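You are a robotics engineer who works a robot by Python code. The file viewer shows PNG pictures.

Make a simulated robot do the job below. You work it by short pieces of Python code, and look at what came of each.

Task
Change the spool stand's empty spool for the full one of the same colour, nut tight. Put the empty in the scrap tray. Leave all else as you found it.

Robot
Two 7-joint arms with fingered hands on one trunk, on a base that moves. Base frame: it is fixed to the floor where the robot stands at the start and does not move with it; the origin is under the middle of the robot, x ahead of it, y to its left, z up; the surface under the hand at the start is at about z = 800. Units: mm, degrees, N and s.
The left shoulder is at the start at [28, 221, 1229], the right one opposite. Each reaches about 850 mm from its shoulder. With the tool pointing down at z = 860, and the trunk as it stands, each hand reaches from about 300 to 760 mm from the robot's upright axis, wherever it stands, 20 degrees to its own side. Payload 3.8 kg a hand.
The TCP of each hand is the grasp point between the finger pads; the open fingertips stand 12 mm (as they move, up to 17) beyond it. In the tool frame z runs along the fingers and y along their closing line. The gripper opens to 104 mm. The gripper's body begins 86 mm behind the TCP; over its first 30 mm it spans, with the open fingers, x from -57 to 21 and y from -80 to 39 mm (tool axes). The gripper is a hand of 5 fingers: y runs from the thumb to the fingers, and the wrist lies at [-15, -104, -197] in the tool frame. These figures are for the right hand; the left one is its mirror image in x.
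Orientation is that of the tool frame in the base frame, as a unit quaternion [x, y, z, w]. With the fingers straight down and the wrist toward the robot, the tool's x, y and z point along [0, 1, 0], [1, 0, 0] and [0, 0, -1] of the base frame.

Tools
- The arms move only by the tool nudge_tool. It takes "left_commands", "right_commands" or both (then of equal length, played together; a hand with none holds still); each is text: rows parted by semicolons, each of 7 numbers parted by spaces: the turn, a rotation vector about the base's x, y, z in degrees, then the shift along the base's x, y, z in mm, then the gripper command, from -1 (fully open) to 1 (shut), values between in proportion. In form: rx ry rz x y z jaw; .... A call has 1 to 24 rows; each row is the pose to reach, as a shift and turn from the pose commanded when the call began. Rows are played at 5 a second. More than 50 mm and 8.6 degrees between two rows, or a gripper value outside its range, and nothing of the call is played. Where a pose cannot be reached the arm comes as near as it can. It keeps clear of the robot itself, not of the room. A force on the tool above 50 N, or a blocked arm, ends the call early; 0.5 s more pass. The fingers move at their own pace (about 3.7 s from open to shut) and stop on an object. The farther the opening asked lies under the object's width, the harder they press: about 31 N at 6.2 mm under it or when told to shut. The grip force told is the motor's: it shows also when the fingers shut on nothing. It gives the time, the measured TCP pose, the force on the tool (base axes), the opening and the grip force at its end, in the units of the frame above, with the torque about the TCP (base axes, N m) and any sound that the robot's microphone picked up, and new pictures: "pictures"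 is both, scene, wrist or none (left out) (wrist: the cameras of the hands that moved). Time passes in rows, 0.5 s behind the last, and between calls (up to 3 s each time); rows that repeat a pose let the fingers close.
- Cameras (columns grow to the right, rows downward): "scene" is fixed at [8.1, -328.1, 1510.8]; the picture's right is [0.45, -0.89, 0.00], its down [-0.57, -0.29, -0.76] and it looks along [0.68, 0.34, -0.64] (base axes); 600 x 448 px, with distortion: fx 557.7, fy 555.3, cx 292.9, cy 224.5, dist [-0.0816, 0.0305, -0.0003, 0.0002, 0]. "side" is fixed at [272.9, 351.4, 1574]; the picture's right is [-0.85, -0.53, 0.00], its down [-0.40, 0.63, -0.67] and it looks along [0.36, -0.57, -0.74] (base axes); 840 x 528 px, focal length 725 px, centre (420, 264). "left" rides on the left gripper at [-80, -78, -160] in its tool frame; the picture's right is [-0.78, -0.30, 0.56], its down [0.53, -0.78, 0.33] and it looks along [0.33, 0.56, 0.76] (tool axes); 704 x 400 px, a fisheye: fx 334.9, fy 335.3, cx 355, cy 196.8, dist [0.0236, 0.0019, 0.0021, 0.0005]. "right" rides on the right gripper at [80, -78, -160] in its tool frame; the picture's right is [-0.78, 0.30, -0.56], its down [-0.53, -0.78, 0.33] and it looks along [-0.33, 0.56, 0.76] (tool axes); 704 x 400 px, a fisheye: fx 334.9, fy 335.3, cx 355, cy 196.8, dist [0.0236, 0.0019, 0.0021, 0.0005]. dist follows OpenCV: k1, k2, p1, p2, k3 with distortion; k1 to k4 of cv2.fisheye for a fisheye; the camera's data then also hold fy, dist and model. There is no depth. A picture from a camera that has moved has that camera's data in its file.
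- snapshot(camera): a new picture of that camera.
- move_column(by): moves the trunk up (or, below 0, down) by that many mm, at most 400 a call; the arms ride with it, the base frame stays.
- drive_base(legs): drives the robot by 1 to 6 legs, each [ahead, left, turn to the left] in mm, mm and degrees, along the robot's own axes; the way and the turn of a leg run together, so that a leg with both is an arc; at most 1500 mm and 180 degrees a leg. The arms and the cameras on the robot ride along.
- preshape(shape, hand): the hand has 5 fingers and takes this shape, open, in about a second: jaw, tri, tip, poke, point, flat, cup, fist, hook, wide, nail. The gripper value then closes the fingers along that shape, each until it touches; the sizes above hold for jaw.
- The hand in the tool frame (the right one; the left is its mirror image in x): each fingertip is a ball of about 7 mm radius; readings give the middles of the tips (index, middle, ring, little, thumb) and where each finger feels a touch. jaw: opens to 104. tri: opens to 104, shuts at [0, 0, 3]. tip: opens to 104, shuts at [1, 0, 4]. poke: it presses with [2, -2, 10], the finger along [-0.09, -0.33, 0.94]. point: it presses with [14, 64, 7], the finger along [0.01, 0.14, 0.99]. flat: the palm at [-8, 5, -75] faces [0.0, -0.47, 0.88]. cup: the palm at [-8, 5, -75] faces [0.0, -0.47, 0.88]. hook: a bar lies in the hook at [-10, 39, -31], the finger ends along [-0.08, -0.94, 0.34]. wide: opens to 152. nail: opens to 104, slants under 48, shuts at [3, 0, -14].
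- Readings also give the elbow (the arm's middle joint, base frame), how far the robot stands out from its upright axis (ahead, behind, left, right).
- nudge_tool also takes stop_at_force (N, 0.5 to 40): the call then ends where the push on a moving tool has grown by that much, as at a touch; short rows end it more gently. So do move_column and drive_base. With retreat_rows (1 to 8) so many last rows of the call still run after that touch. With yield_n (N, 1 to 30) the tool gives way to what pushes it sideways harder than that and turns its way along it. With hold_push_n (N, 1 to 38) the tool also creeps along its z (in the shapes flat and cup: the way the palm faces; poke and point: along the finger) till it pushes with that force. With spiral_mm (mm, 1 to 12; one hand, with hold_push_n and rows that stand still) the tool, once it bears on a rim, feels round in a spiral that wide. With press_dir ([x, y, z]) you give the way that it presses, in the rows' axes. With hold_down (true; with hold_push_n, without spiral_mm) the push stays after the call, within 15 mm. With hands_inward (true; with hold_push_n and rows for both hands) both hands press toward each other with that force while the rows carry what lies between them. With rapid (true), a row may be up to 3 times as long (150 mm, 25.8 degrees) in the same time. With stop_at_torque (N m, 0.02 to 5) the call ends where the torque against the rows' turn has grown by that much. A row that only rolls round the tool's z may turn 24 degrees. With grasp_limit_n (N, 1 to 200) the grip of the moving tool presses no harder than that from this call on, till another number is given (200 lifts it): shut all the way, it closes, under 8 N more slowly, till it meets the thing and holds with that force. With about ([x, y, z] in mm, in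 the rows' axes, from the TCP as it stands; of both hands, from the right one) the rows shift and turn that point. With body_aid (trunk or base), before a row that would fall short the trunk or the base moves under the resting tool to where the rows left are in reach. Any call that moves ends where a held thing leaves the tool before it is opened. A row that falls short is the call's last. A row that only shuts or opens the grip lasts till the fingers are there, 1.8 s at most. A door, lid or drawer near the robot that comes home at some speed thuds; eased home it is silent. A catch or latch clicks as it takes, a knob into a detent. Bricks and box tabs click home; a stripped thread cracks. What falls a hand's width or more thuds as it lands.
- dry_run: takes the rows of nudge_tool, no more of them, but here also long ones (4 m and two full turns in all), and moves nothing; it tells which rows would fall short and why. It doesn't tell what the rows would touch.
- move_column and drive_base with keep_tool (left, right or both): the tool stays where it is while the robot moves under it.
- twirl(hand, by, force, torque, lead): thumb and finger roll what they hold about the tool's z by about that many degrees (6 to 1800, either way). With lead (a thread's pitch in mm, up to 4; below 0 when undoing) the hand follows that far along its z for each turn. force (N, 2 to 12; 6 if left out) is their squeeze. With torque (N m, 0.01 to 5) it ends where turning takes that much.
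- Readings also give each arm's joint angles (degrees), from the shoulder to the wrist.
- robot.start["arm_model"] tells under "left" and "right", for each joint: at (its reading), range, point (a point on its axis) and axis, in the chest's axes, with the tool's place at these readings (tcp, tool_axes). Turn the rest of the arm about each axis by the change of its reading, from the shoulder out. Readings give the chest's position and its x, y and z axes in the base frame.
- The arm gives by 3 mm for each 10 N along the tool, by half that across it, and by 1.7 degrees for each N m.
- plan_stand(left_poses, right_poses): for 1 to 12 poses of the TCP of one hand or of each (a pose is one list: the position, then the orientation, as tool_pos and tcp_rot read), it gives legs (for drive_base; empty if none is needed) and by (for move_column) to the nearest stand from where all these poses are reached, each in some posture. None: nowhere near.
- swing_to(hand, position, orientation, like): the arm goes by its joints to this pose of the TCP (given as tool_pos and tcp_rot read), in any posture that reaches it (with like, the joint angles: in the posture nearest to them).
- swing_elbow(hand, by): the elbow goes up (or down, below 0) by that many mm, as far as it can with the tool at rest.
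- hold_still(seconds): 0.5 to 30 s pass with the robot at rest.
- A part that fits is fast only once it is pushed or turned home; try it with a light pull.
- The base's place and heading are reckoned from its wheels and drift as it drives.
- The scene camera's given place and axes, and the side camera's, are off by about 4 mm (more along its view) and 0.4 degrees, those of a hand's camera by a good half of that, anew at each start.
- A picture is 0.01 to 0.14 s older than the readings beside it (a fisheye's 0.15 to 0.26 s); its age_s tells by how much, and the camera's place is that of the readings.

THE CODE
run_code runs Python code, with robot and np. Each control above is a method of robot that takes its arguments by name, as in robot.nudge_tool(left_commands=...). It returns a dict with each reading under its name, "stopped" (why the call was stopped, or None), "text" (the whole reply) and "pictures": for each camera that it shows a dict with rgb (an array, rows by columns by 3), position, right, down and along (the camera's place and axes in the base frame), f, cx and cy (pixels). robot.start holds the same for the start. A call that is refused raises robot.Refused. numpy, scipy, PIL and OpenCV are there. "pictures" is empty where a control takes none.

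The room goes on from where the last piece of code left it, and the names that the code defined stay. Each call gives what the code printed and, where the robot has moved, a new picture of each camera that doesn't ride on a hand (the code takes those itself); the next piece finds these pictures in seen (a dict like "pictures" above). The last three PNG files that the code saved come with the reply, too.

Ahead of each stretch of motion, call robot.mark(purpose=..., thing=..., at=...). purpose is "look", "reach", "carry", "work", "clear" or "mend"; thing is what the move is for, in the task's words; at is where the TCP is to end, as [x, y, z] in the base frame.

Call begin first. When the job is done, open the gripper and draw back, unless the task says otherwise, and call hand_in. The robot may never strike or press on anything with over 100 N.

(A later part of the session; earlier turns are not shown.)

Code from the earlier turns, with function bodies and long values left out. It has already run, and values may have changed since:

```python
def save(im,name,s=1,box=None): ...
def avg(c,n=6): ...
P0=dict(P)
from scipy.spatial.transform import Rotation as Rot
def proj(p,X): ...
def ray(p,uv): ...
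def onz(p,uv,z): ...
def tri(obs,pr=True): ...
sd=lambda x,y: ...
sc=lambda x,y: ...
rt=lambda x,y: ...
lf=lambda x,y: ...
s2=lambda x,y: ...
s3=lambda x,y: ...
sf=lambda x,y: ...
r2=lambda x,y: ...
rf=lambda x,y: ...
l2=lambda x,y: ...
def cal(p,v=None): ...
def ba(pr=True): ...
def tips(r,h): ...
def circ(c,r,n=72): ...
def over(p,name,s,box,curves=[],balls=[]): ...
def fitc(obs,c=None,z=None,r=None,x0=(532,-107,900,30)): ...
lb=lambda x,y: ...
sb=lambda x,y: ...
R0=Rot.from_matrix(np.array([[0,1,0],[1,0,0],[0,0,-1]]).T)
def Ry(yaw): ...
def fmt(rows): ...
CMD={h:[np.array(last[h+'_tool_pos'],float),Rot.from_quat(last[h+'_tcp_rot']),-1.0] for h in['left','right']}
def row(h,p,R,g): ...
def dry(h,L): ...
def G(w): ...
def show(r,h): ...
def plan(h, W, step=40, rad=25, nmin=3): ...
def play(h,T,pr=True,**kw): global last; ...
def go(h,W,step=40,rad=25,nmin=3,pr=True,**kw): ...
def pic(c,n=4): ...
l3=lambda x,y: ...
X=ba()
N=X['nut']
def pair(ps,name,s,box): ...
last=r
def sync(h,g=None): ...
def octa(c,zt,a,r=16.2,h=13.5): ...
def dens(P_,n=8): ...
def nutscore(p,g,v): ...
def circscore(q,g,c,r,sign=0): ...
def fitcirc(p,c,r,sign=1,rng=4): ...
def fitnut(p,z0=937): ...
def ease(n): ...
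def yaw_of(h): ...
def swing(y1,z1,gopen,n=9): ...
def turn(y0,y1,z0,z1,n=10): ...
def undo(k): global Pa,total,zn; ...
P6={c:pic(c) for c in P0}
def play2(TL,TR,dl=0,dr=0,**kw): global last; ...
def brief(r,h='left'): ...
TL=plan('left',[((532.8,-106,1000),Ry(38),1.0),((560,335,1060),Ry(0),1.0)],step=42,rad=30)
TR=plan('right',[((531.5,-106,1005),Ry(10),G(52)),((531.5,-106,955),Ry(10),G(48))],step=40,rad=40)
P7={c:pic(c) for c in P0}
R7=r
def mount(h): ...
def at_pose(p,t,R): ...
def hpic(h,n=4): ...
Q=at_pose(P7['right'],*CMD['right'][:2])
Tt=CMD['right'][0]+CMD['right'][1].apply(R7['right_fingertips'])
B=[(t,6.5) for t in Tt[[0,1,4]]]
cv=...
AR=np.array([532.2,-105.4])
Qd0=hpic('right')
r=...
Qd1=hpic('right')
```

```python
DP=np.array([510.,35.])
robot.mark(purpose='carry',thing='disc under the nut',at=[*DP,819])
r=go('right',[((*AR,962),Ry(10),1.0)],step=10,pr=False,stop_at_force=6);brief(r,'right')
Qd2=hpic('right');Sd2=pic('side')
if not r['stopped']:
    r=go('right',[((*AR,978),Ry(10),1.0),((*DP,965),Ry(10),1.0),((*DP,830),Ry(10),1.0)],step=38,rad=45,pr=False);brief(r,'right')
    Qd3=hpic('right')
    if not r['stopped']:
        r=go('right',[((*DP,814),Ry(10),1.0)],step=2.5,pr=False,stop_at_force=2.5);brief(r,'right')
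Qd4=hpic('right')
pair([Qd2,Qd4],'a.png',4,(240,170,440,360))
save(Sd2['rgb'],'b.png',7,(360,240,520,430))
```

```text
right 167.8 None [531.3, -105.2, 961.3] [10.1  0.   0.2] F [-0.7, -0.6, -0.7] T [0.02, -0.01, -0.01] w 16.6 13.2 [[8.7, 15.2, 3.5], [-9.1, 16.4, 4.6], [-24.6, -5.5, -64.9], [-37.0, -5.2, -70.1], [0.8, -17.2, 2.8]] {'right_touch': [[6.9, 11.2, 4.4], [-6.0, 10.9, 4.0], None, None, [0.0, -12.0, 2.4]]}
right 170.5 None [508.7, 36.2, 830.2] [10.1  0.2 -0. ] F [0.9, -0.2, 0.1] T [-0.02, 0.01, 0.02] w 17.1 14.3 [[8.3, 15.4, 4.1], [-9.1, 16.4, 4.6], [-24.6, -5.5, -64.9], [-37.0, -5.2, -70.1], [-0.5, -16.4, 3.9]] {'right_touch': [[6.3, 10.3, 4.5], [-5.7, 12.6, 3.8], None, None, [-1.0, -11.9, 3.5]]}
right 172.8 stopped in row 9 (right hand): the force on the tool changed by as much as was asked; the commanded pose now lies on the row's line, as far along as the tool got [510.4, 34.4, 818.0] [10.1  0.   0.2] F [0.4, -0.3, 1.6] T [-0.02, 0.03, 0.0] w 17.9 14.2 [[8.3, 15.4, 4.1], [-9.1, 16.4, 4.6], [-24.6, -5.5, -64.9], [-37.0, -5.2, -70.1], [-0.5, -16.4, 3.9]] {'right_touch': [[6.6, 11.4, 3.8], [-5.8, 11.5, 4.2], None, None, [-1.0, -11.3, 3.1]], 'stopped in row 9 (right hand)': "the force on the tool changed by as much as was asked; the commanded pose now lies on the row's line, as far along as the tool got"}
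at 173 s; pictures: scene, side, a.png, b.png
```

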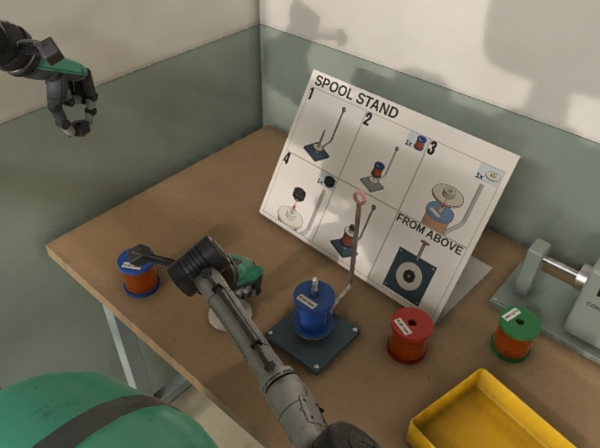

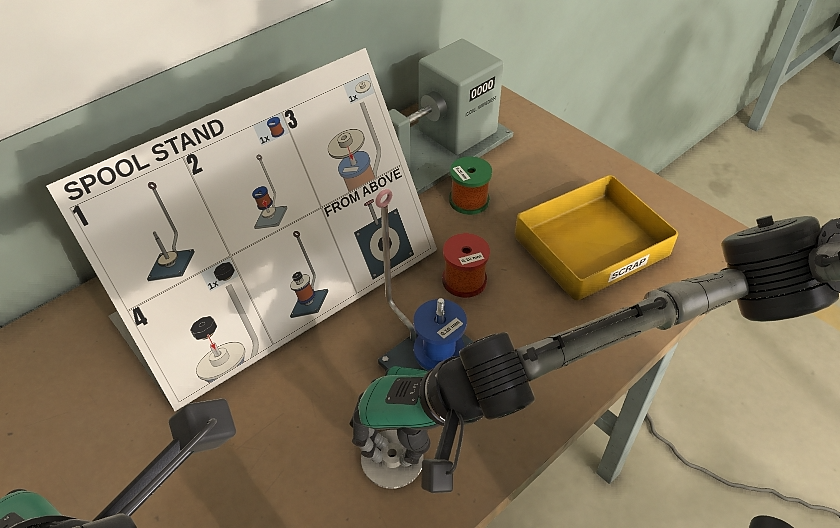

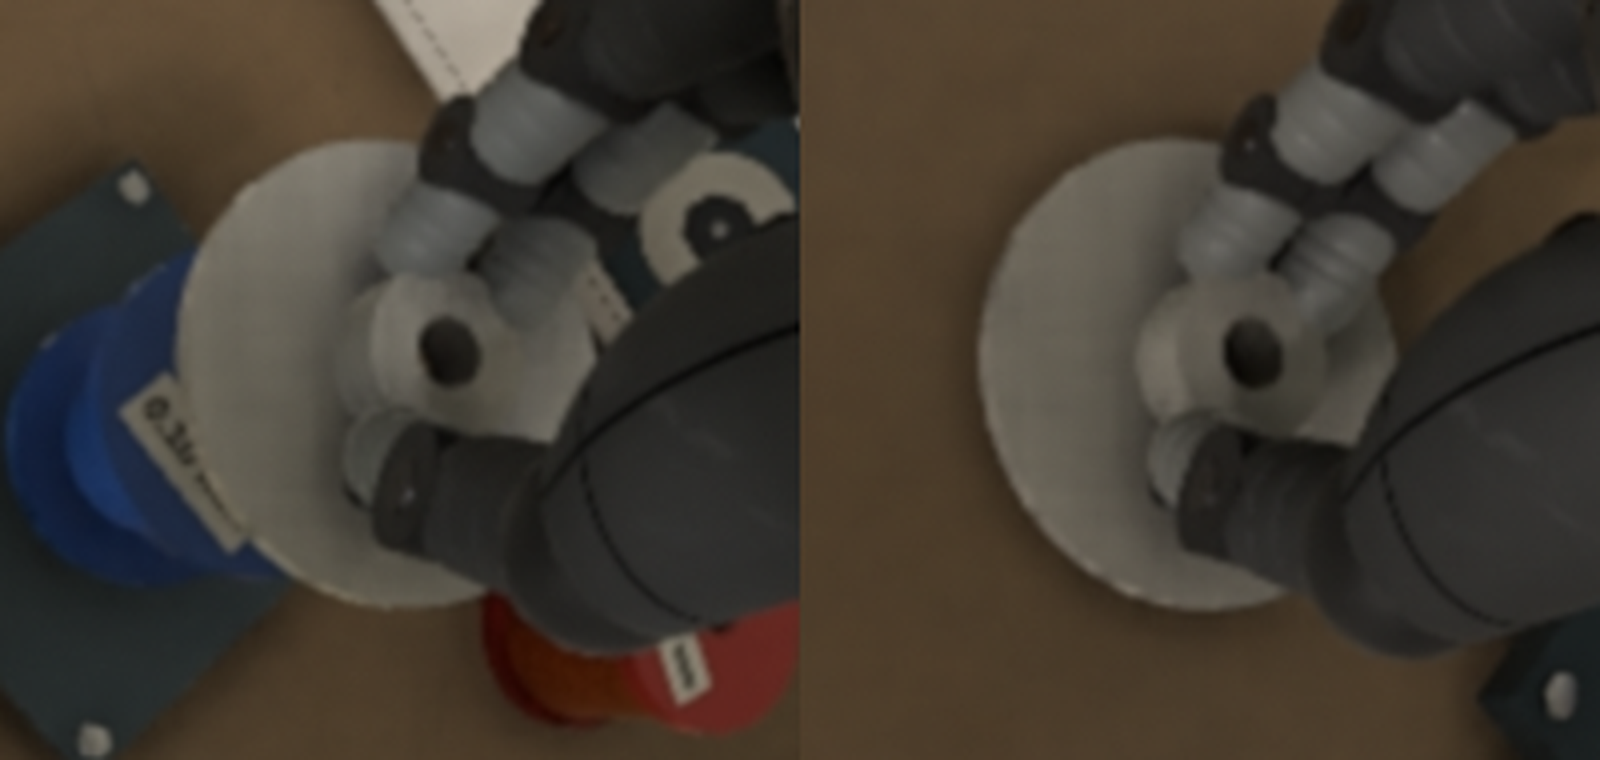

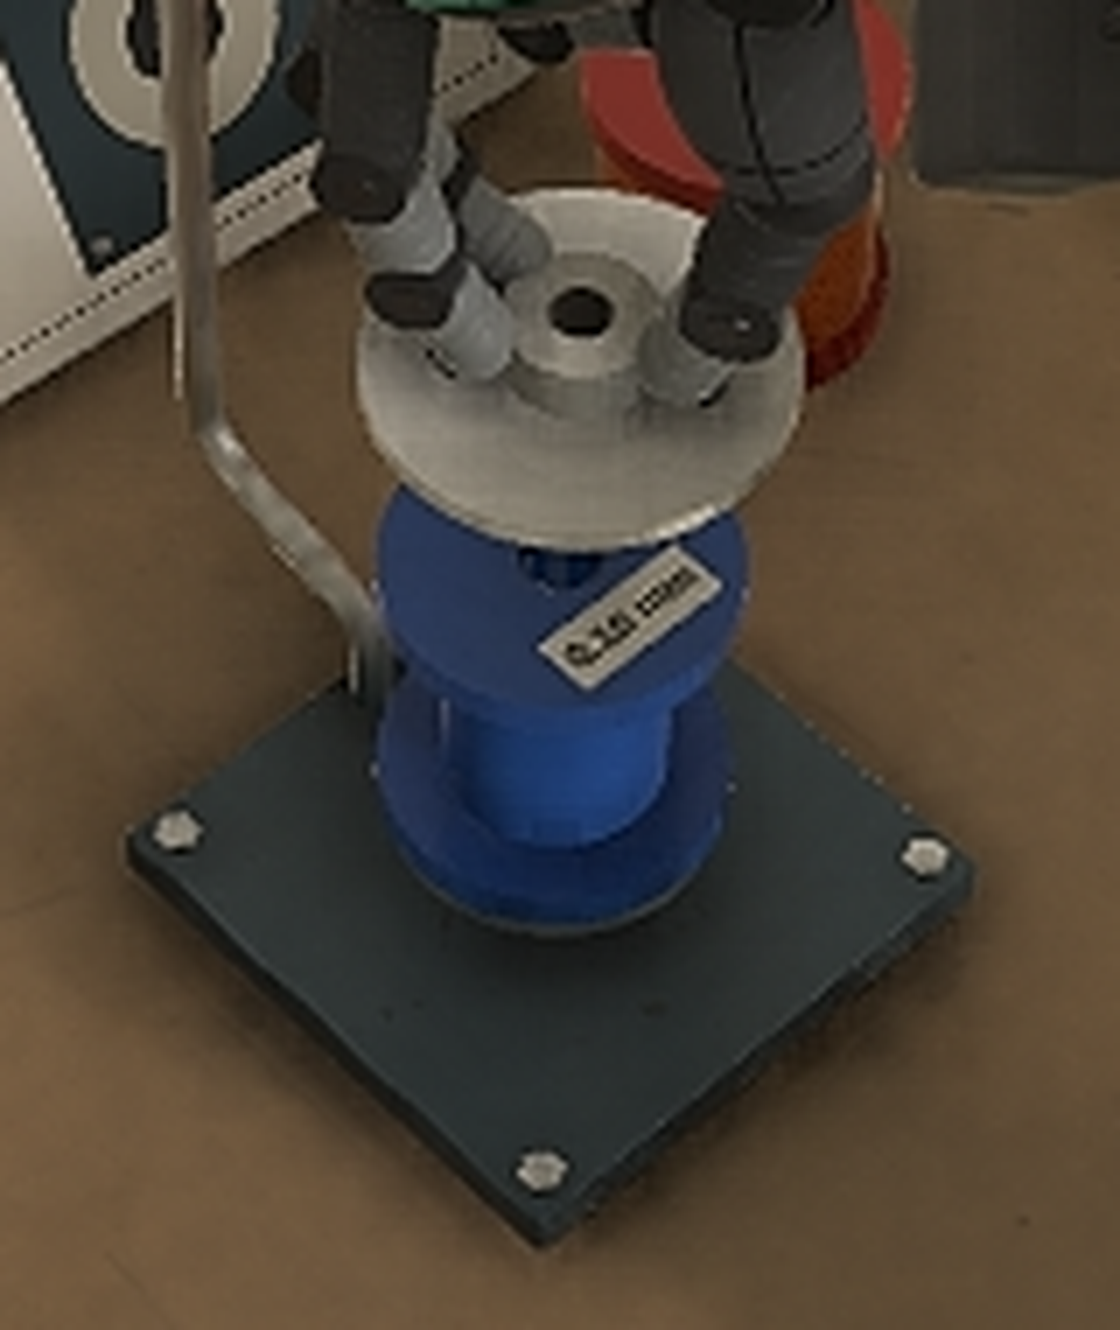

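```python
CMD['right'][0]=np.array([*DP,818.0])
robot.mark(purpose='clear',thing='disc under the nut',at=[*DP,950])
T=[(CMD['right'][0].copy(),Ry(10),G(36))]
r=play('right',T,False);brief(r,'right')
robot.mark(purpose='reach',thing='empty spool',at=[*AR,900.5])
r=go('right',[((*DP,965),Ry(10),G(58)),((*AR,975),Ry(10),G(80)),((*AR,925),Ry(10),G(80))],step=38,rad=40,pr=False);brief(r,'right')
P8={c:pic(c) for c in ['side','scene']};Q8=hpic('right')
print(fitcirc(Q8,[N[0],N[1],901],31.5,0),fitcirc(P8['side'],[N[0],N[1],901],31.5,0))
print('disc',fitcirc(P8['side'],[*DP,807],36,1),fitcirc(P8['scene'],[*DP,807],36,1))
Tt=CMD['right'][0]+CMD['right'][1].apply(r['right_fingertips']);B=[(t,6.5) for t in Tt[[0,1,4]]]
cv=[circ([N[0],N[1],z],r) for z,r in[(935.5,3),(901,5.5),(901,31.5),(894,31.5),(845,31.5),(838,31.5)]]
over(Q8,'a.png',6,(220,160,440,370),cv,B)
over(P8['side'],'b.png',9,(385,265,495,390),cv,B)
```

```text
right 174.5 None [509.9, 34.3, 817.8] [10.1  0.   0.2] F [0.16, 0.17, 0.58] T [0.0, -0.01, -0.02] w 34.6 0.0 [[9.2, 25.1, 4.4], [-9.6, 24.4, 3.6], [-25.1, -7.5, -56.2], [-37.0, -6.6, -62.8], [0.4, -25.8, 2.8]] {}
right 177.4 None [531.0, -104.9, 924.0] [10.1  0.   0.2] F [-0.2, -1.2, -0.1] T [-0.03, -0.04, 0.02] w 82.4 0.0 [[9.1, 47.0, 3.6], [-9.3, 46.8, 3.2], [-25.1, -7.5, -55.2], [-36.1, -7.3, -62.1], [-0.2, -47.8, 2.3]] {}
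(array([ 533.19369005, -103.62105516,  901.        ]), np.float64(30.807827213888043), np.float64(18.68506421634076)) (array([ 531.28706907, -104.91796893,  901.        ]), np.float64(31.19477349775285), np.float64(20.447812941900885))
disc (array([508.72537087,  32.90280627, 807.        ]), np.float64(36.16107854298075), np.float64(24.64151570565354)) (array([509.81617369,  34.34617058, 807.        ]), np.float64(36.371386691030594), np.float64(21.821515453584134))
at 177 s; pictures: scene, side, a.png, b.png
```

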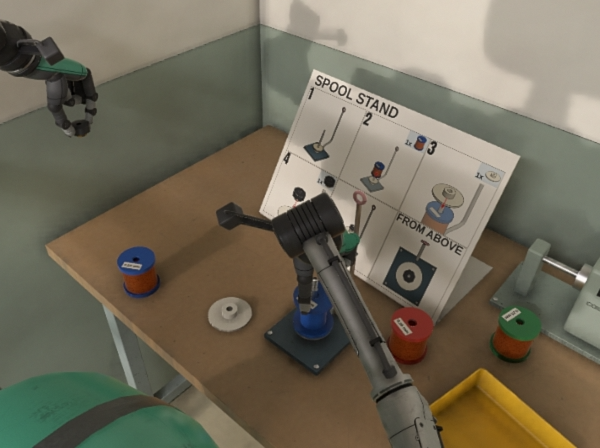

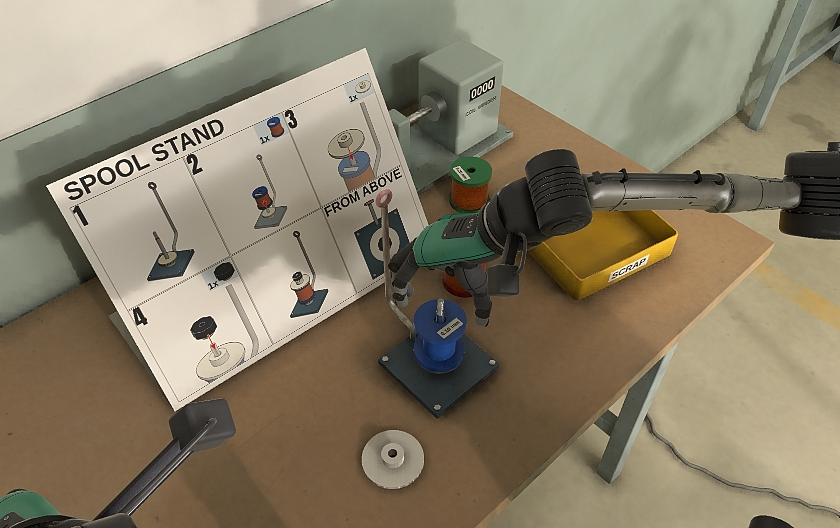

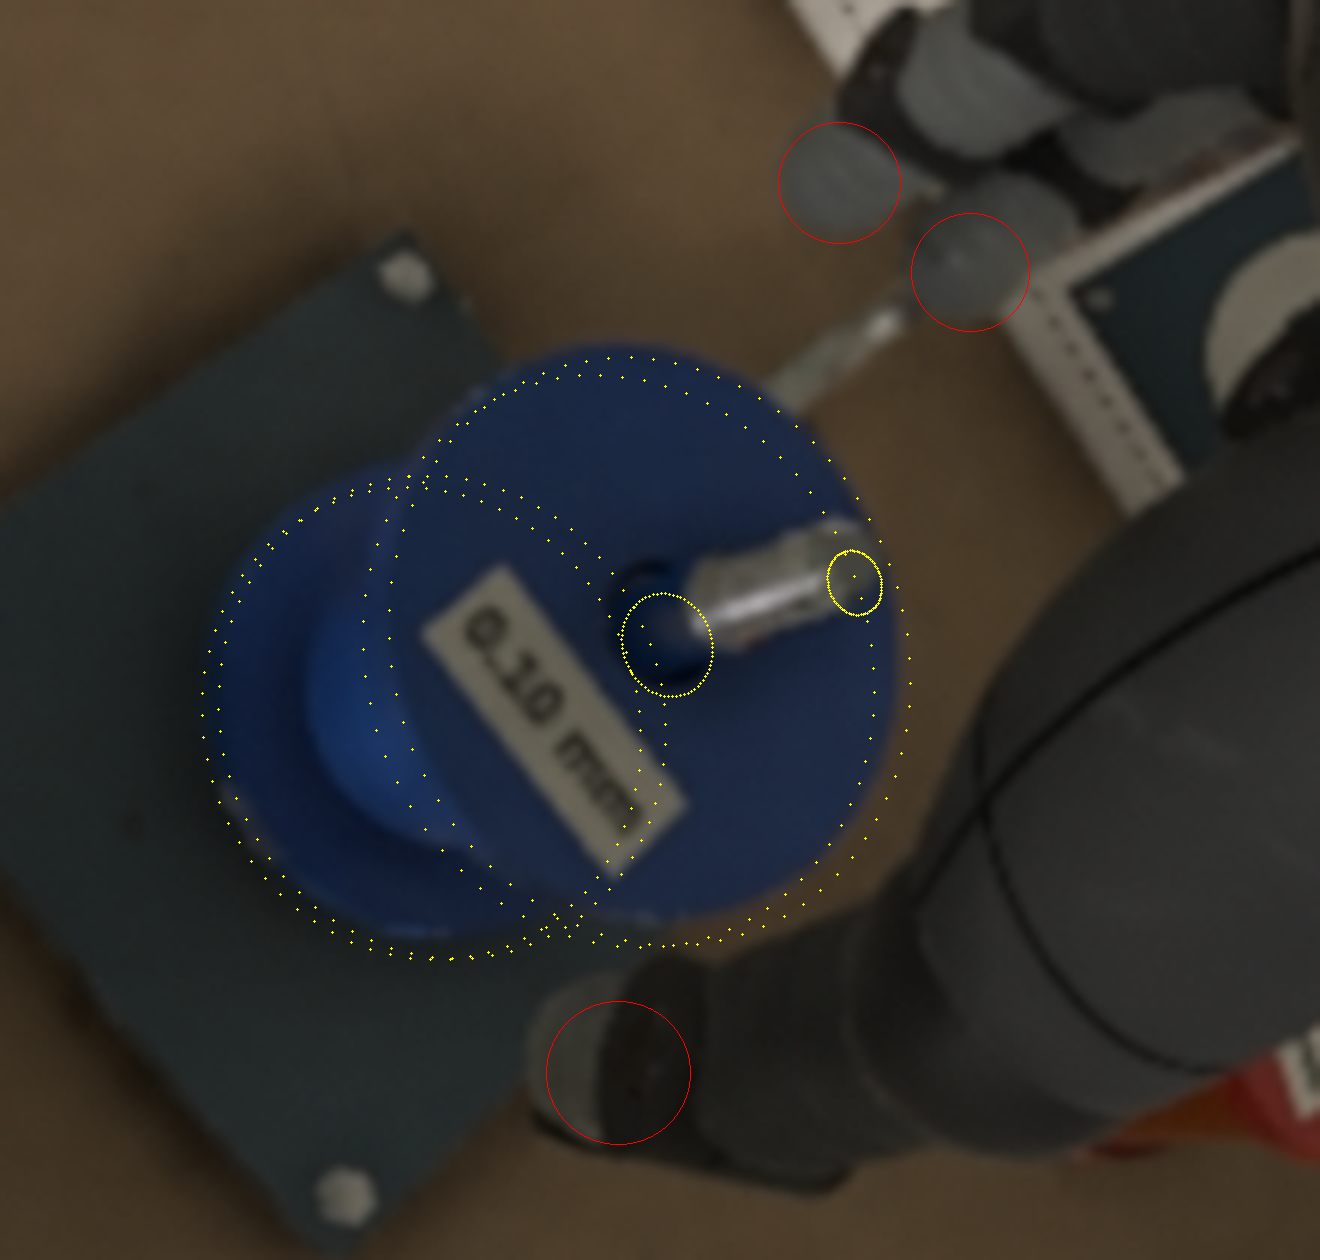

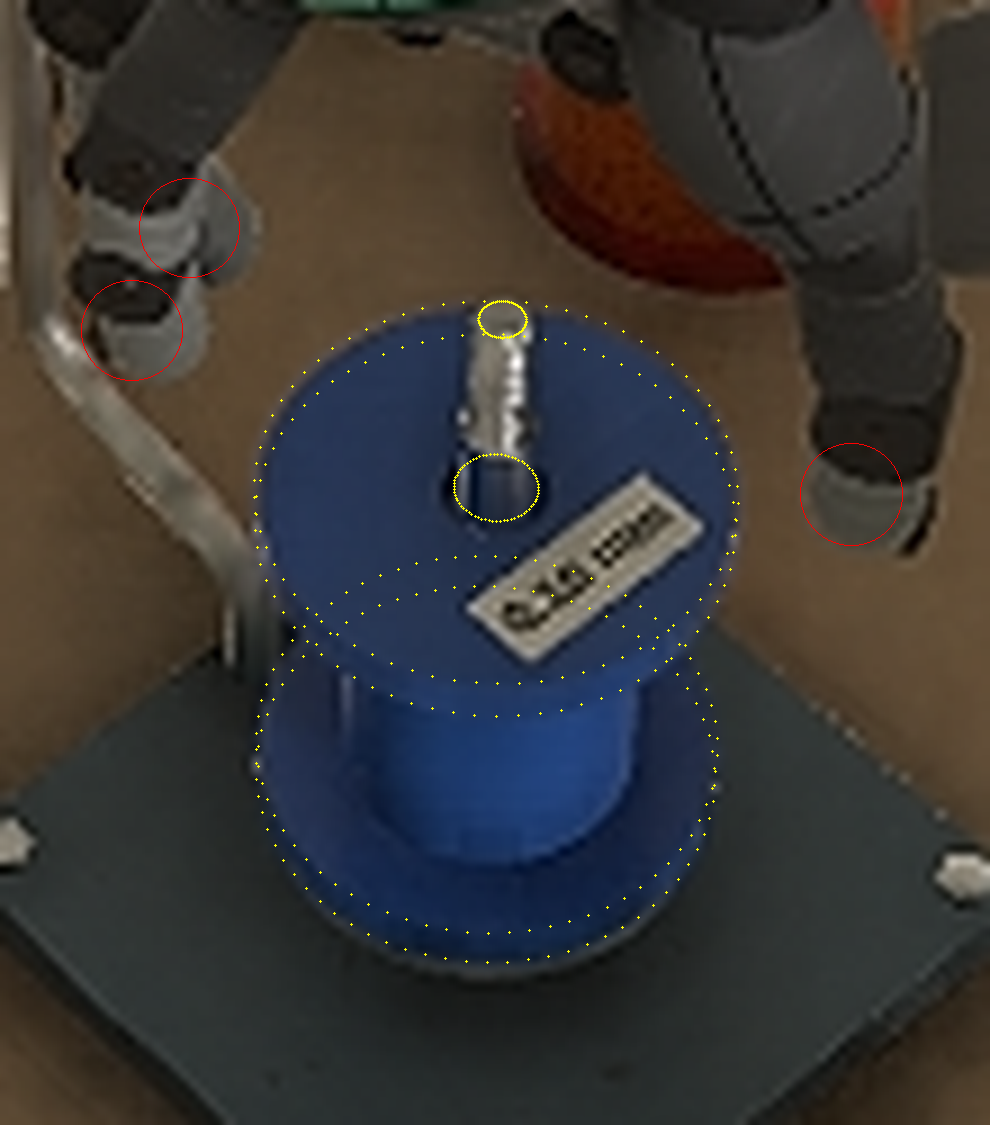

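```python
AS=np.array([533.0,-105.0])
robot.mark(purpose='reach',thing='empty spool',at=[*AS,899.7])
T=plan('right',[((*AS,899.7),Ry(10),G(72))],step=10);T+=[(T[-1][0],Ry(10),1.0)]*2
r=play('right',T,False,grasp_limit_n=16);brief(r,'right')
Qe1=hpic('right');Se1=pic('side')
save(Qe1['rgb'],'a.png',5,(220,160,440,370));save(Se1['rgb'],'b.png',9,(385,265,495,390))
for uv in [(519,215),(581,280),(678,233),(611,176)]: print(onz(cal(P0['side']),uv,850).round())
```

```text
right 180.3 None [532.4, -105.0, 899.8] [10.1  0.  -0. ] F [0.32, 0.16, 0.51] T [0.0, 0.0, 0.03] w 53.4 16.1 [[9.8, 34.2, 4.2], [-9.1, 33.8, 4.2], [-24.8, -7.0, -62.0], [-35.7, -8.0, -66.7], [0.6, -35.5, 2.9]] {'right_touch': [[7.4, 29.3, 3.7], [-8.1, 29.2, 3.6], None, None, [-0.7, -31.2, 3.9]]}
[ 554. -363.  850.]
[ 428. -296.  850.]
[ 349. -450.  850.]
[ 475. -514.  850.]
at 180 s; pictures: scene, side, a.png, b.png
```

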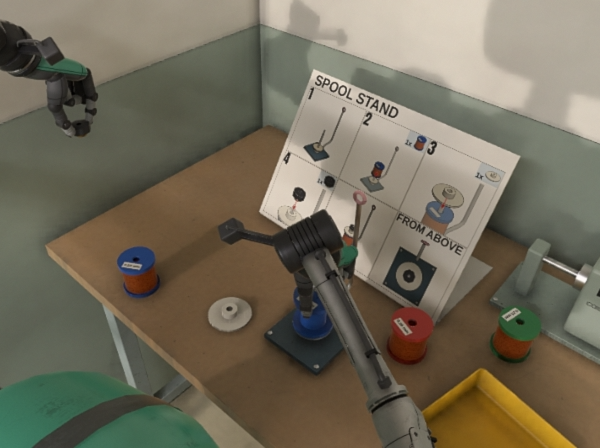

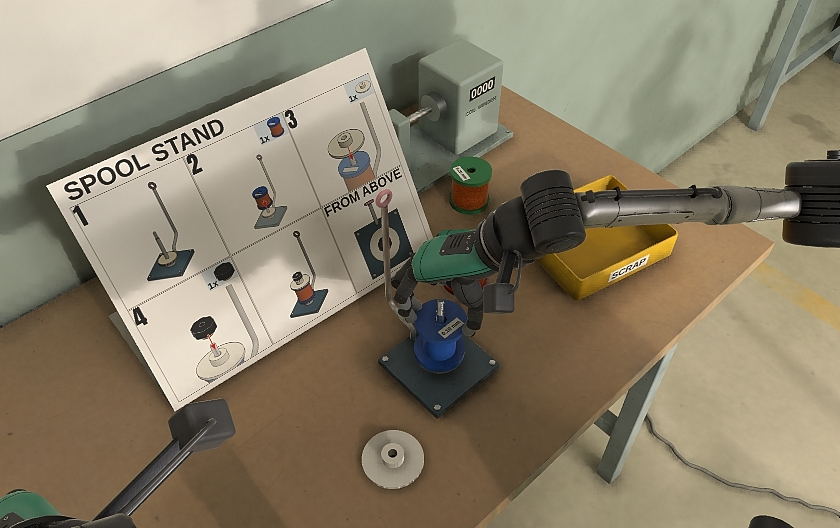

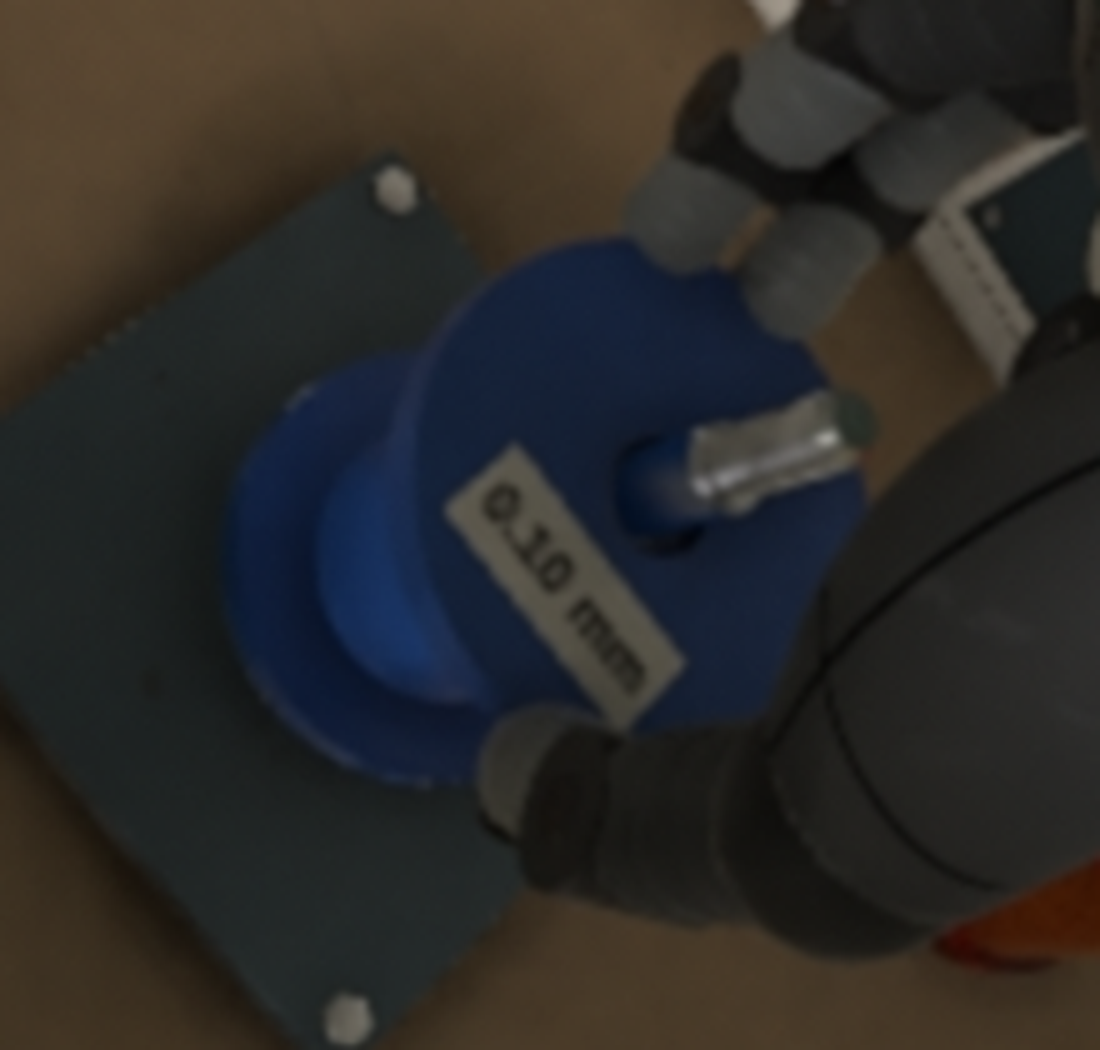

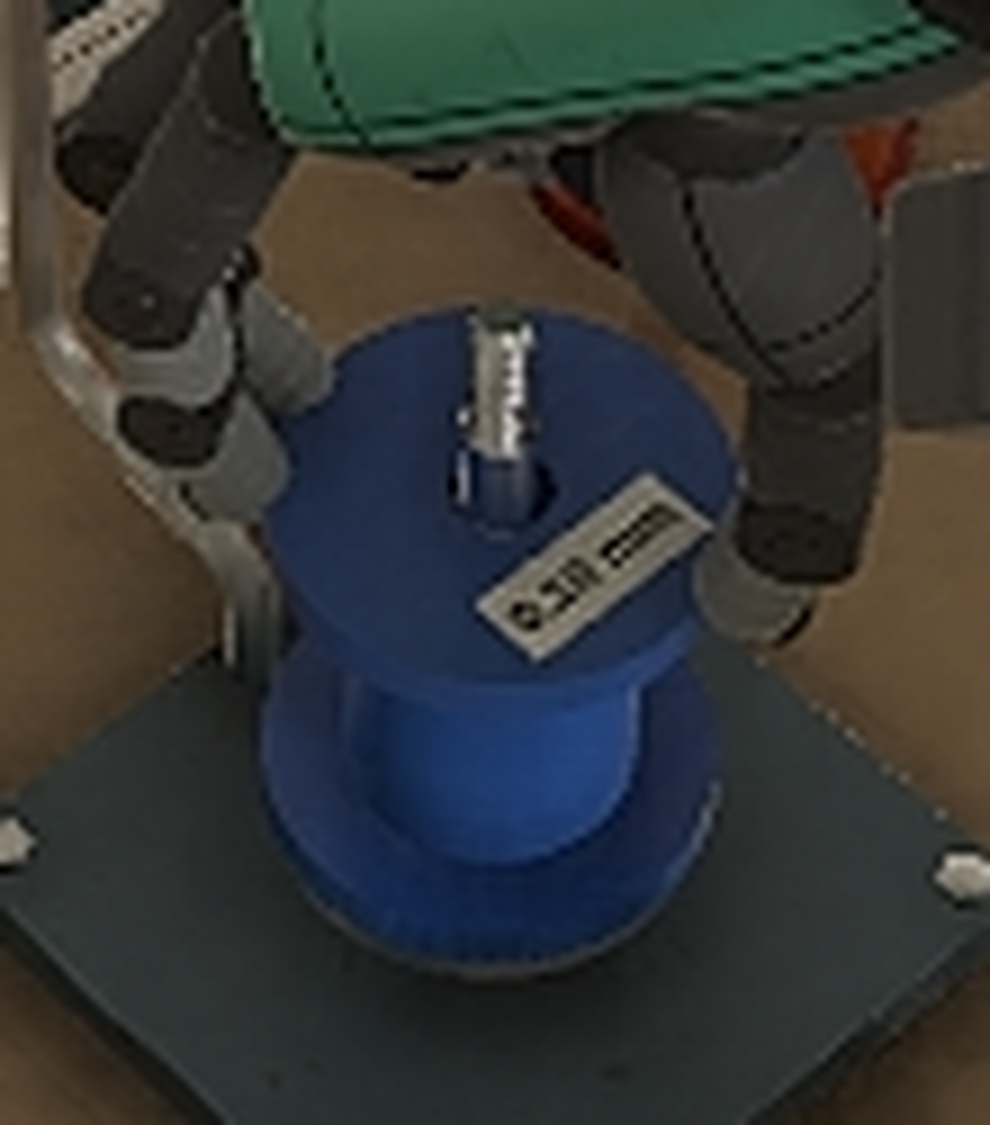

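```python
TP=np.array([452.,-405.])
robot.mark(purpose='carry',thing='empty spool',at=[*TP,869])
r=go('right',[((AS[0]+.3,AS[1],1008),Ry(10),1.0)],step=12,pr=False,stop_at_force=7);brief(r,'right')
Qe2=hpic('right');Se2=pic('side');Ce2=pic('scene')
if not r['stopped']:
    r=go('right',[((*AS,1028),Ry(10),1.0),((*TP,1005),Ry(-12),1.0),((*TP,880),Ry(-12),1.0)],step=38,rad=50,pr=False);brief(r,'right')
    if not r['stopped']:
        r=go('right',[((*TP,862),Ry(-12),1.0)],step=2.5,pr=False,stop_at_force=2.5);brief(r,'right')
Qe3=hpic('right')
pair([Qe2,Qe3],'a.png',3.5,(220,160,440,370))
save(Se2['rgb'],'b.png',6,(360,220,520,430))
```

```text
right 182.5 stopped in row 5 (right hand): the force on the tool changed by as much as was asked; the commanded pose now lies on the row's line, as far along as the tool got [530.9, -105.8, 931.3] [10.1  0.   0.2] F [-4.5, -0.4, 2.7] T [-0.02, -0.03, -0.01] w 21.5 15.6 [[7.9, 9.8, 1.3], [-8.7, 10.4, -0.2], [-25.1, -4.3, -65.0], [-36.3, -6.4, -69.7], [1.6, -6.2, -2.1]] {'right_touch': [None, None, None, None, [0.4, -1.6, 0.2]], 'stopped in row 5 (right hand)': "the force on the tool changed by as much as was asked; the commanded pose now lies on the row's line, as far along as the tool got"}
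at 183 s; pictures: scene, side, a.png, b.png
```

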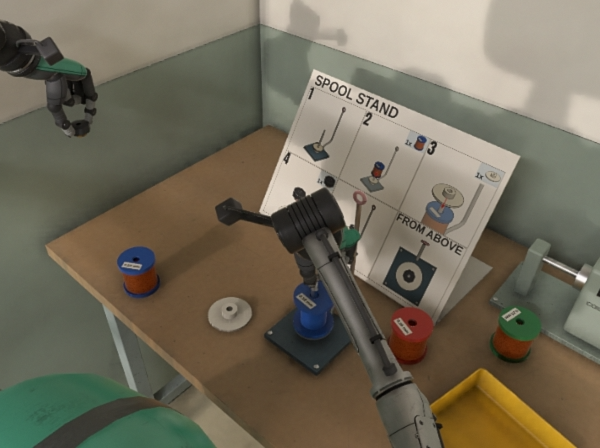

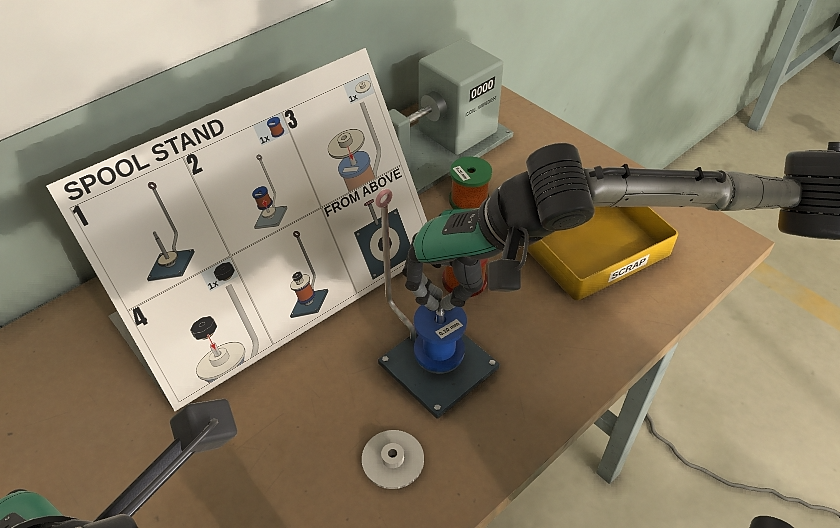

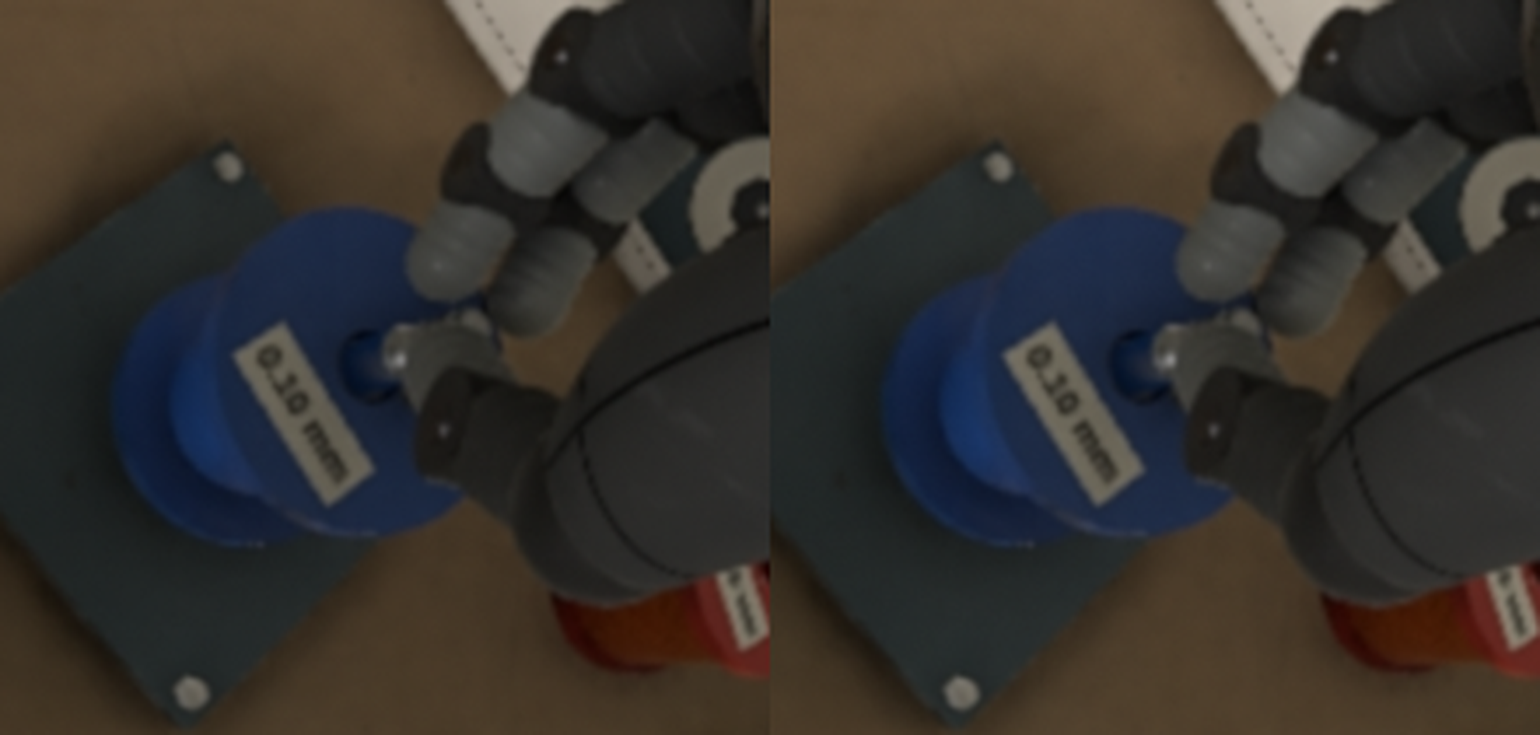

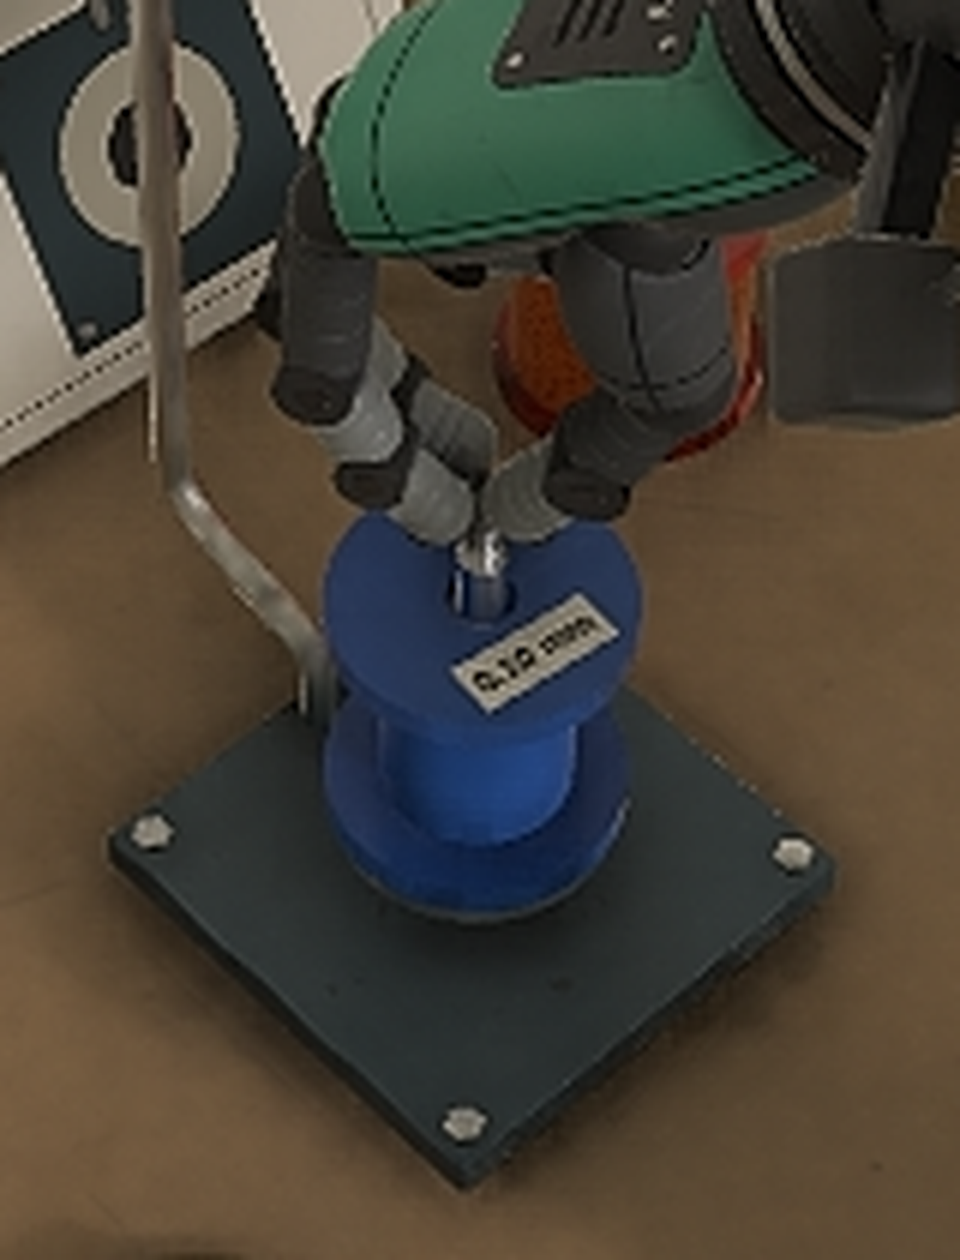

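```python
CMD['right'][0]=np.array([AS[0]+.1,AS[1],931.0])
robot.mark(purpose='mend',thing='empty spool',at=[*AS,894.5])
r=play('right',[(CMD['right'][0].copy(),Ry(10),G(76))]+[(np.array([*AS,z]),Ry(10),G(76)) for z in(928,923,918)],False);brief(r,'right')
if r['right_gripper_width']>70 and not r['stopped']:
    CMD['right'][0][2]+=0.5*(r['right_tool_pos'][2]-918)
    T=plan('right',[((*AS,894.5),Ry(10),G(72))],step=10);T+=[(T[-1][0],Ry(10),1.0)]*2
    r=play('right',T,False,grasp_limit_n=14);brief(r,'right')
Qe4=hpic('right');Se4=pic('side');Ce4=pic('scene')
pair([Qe1,Qe4],'a.png',4,(240,160,440,370));pair([Se1,Se4],'b.png',7,(385,265,495,390));save(Ce4['rgb'],'c.png',10,(270,250,360,350))
```

```text
right 184.9 None [531.6, -105.0, 918.5] [10.1  0.   0.2] F [-0.5, -0.4, -0.4] T [0.0, 0.0, 0.01] w 75.0 0.1 [[9.4, 44.2, 3.9], [-8.7, 44.9, 4.1], [-24.8, -6.5, -55.2], [-37.2, -8.1, -62.1], [0.0, -45.1, 3.7]] {}
right 187.6 None [531.5, -105.3, 894.1] [10.   0.   0.2] F [0.04, 0.22, 0.17] T [-0.04, 0.03, 0.0] w 54.9 13.9 [[9.1, 35.0, 4.1], [-9.0, 35.8, 4.5], [-24.8, -7.0, -61.7], [-35.4, -6.1, -68.5], [0.5, -34.9, 3.0]] {'right_touch': [[7.7, 31.4, 4.3], [-6.9, 31.9, 3.7], None, None, [-0.2, -29.7, 2.6]]}
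at 188 s; pictures: scene, side, a.png, b.png, c.png
```

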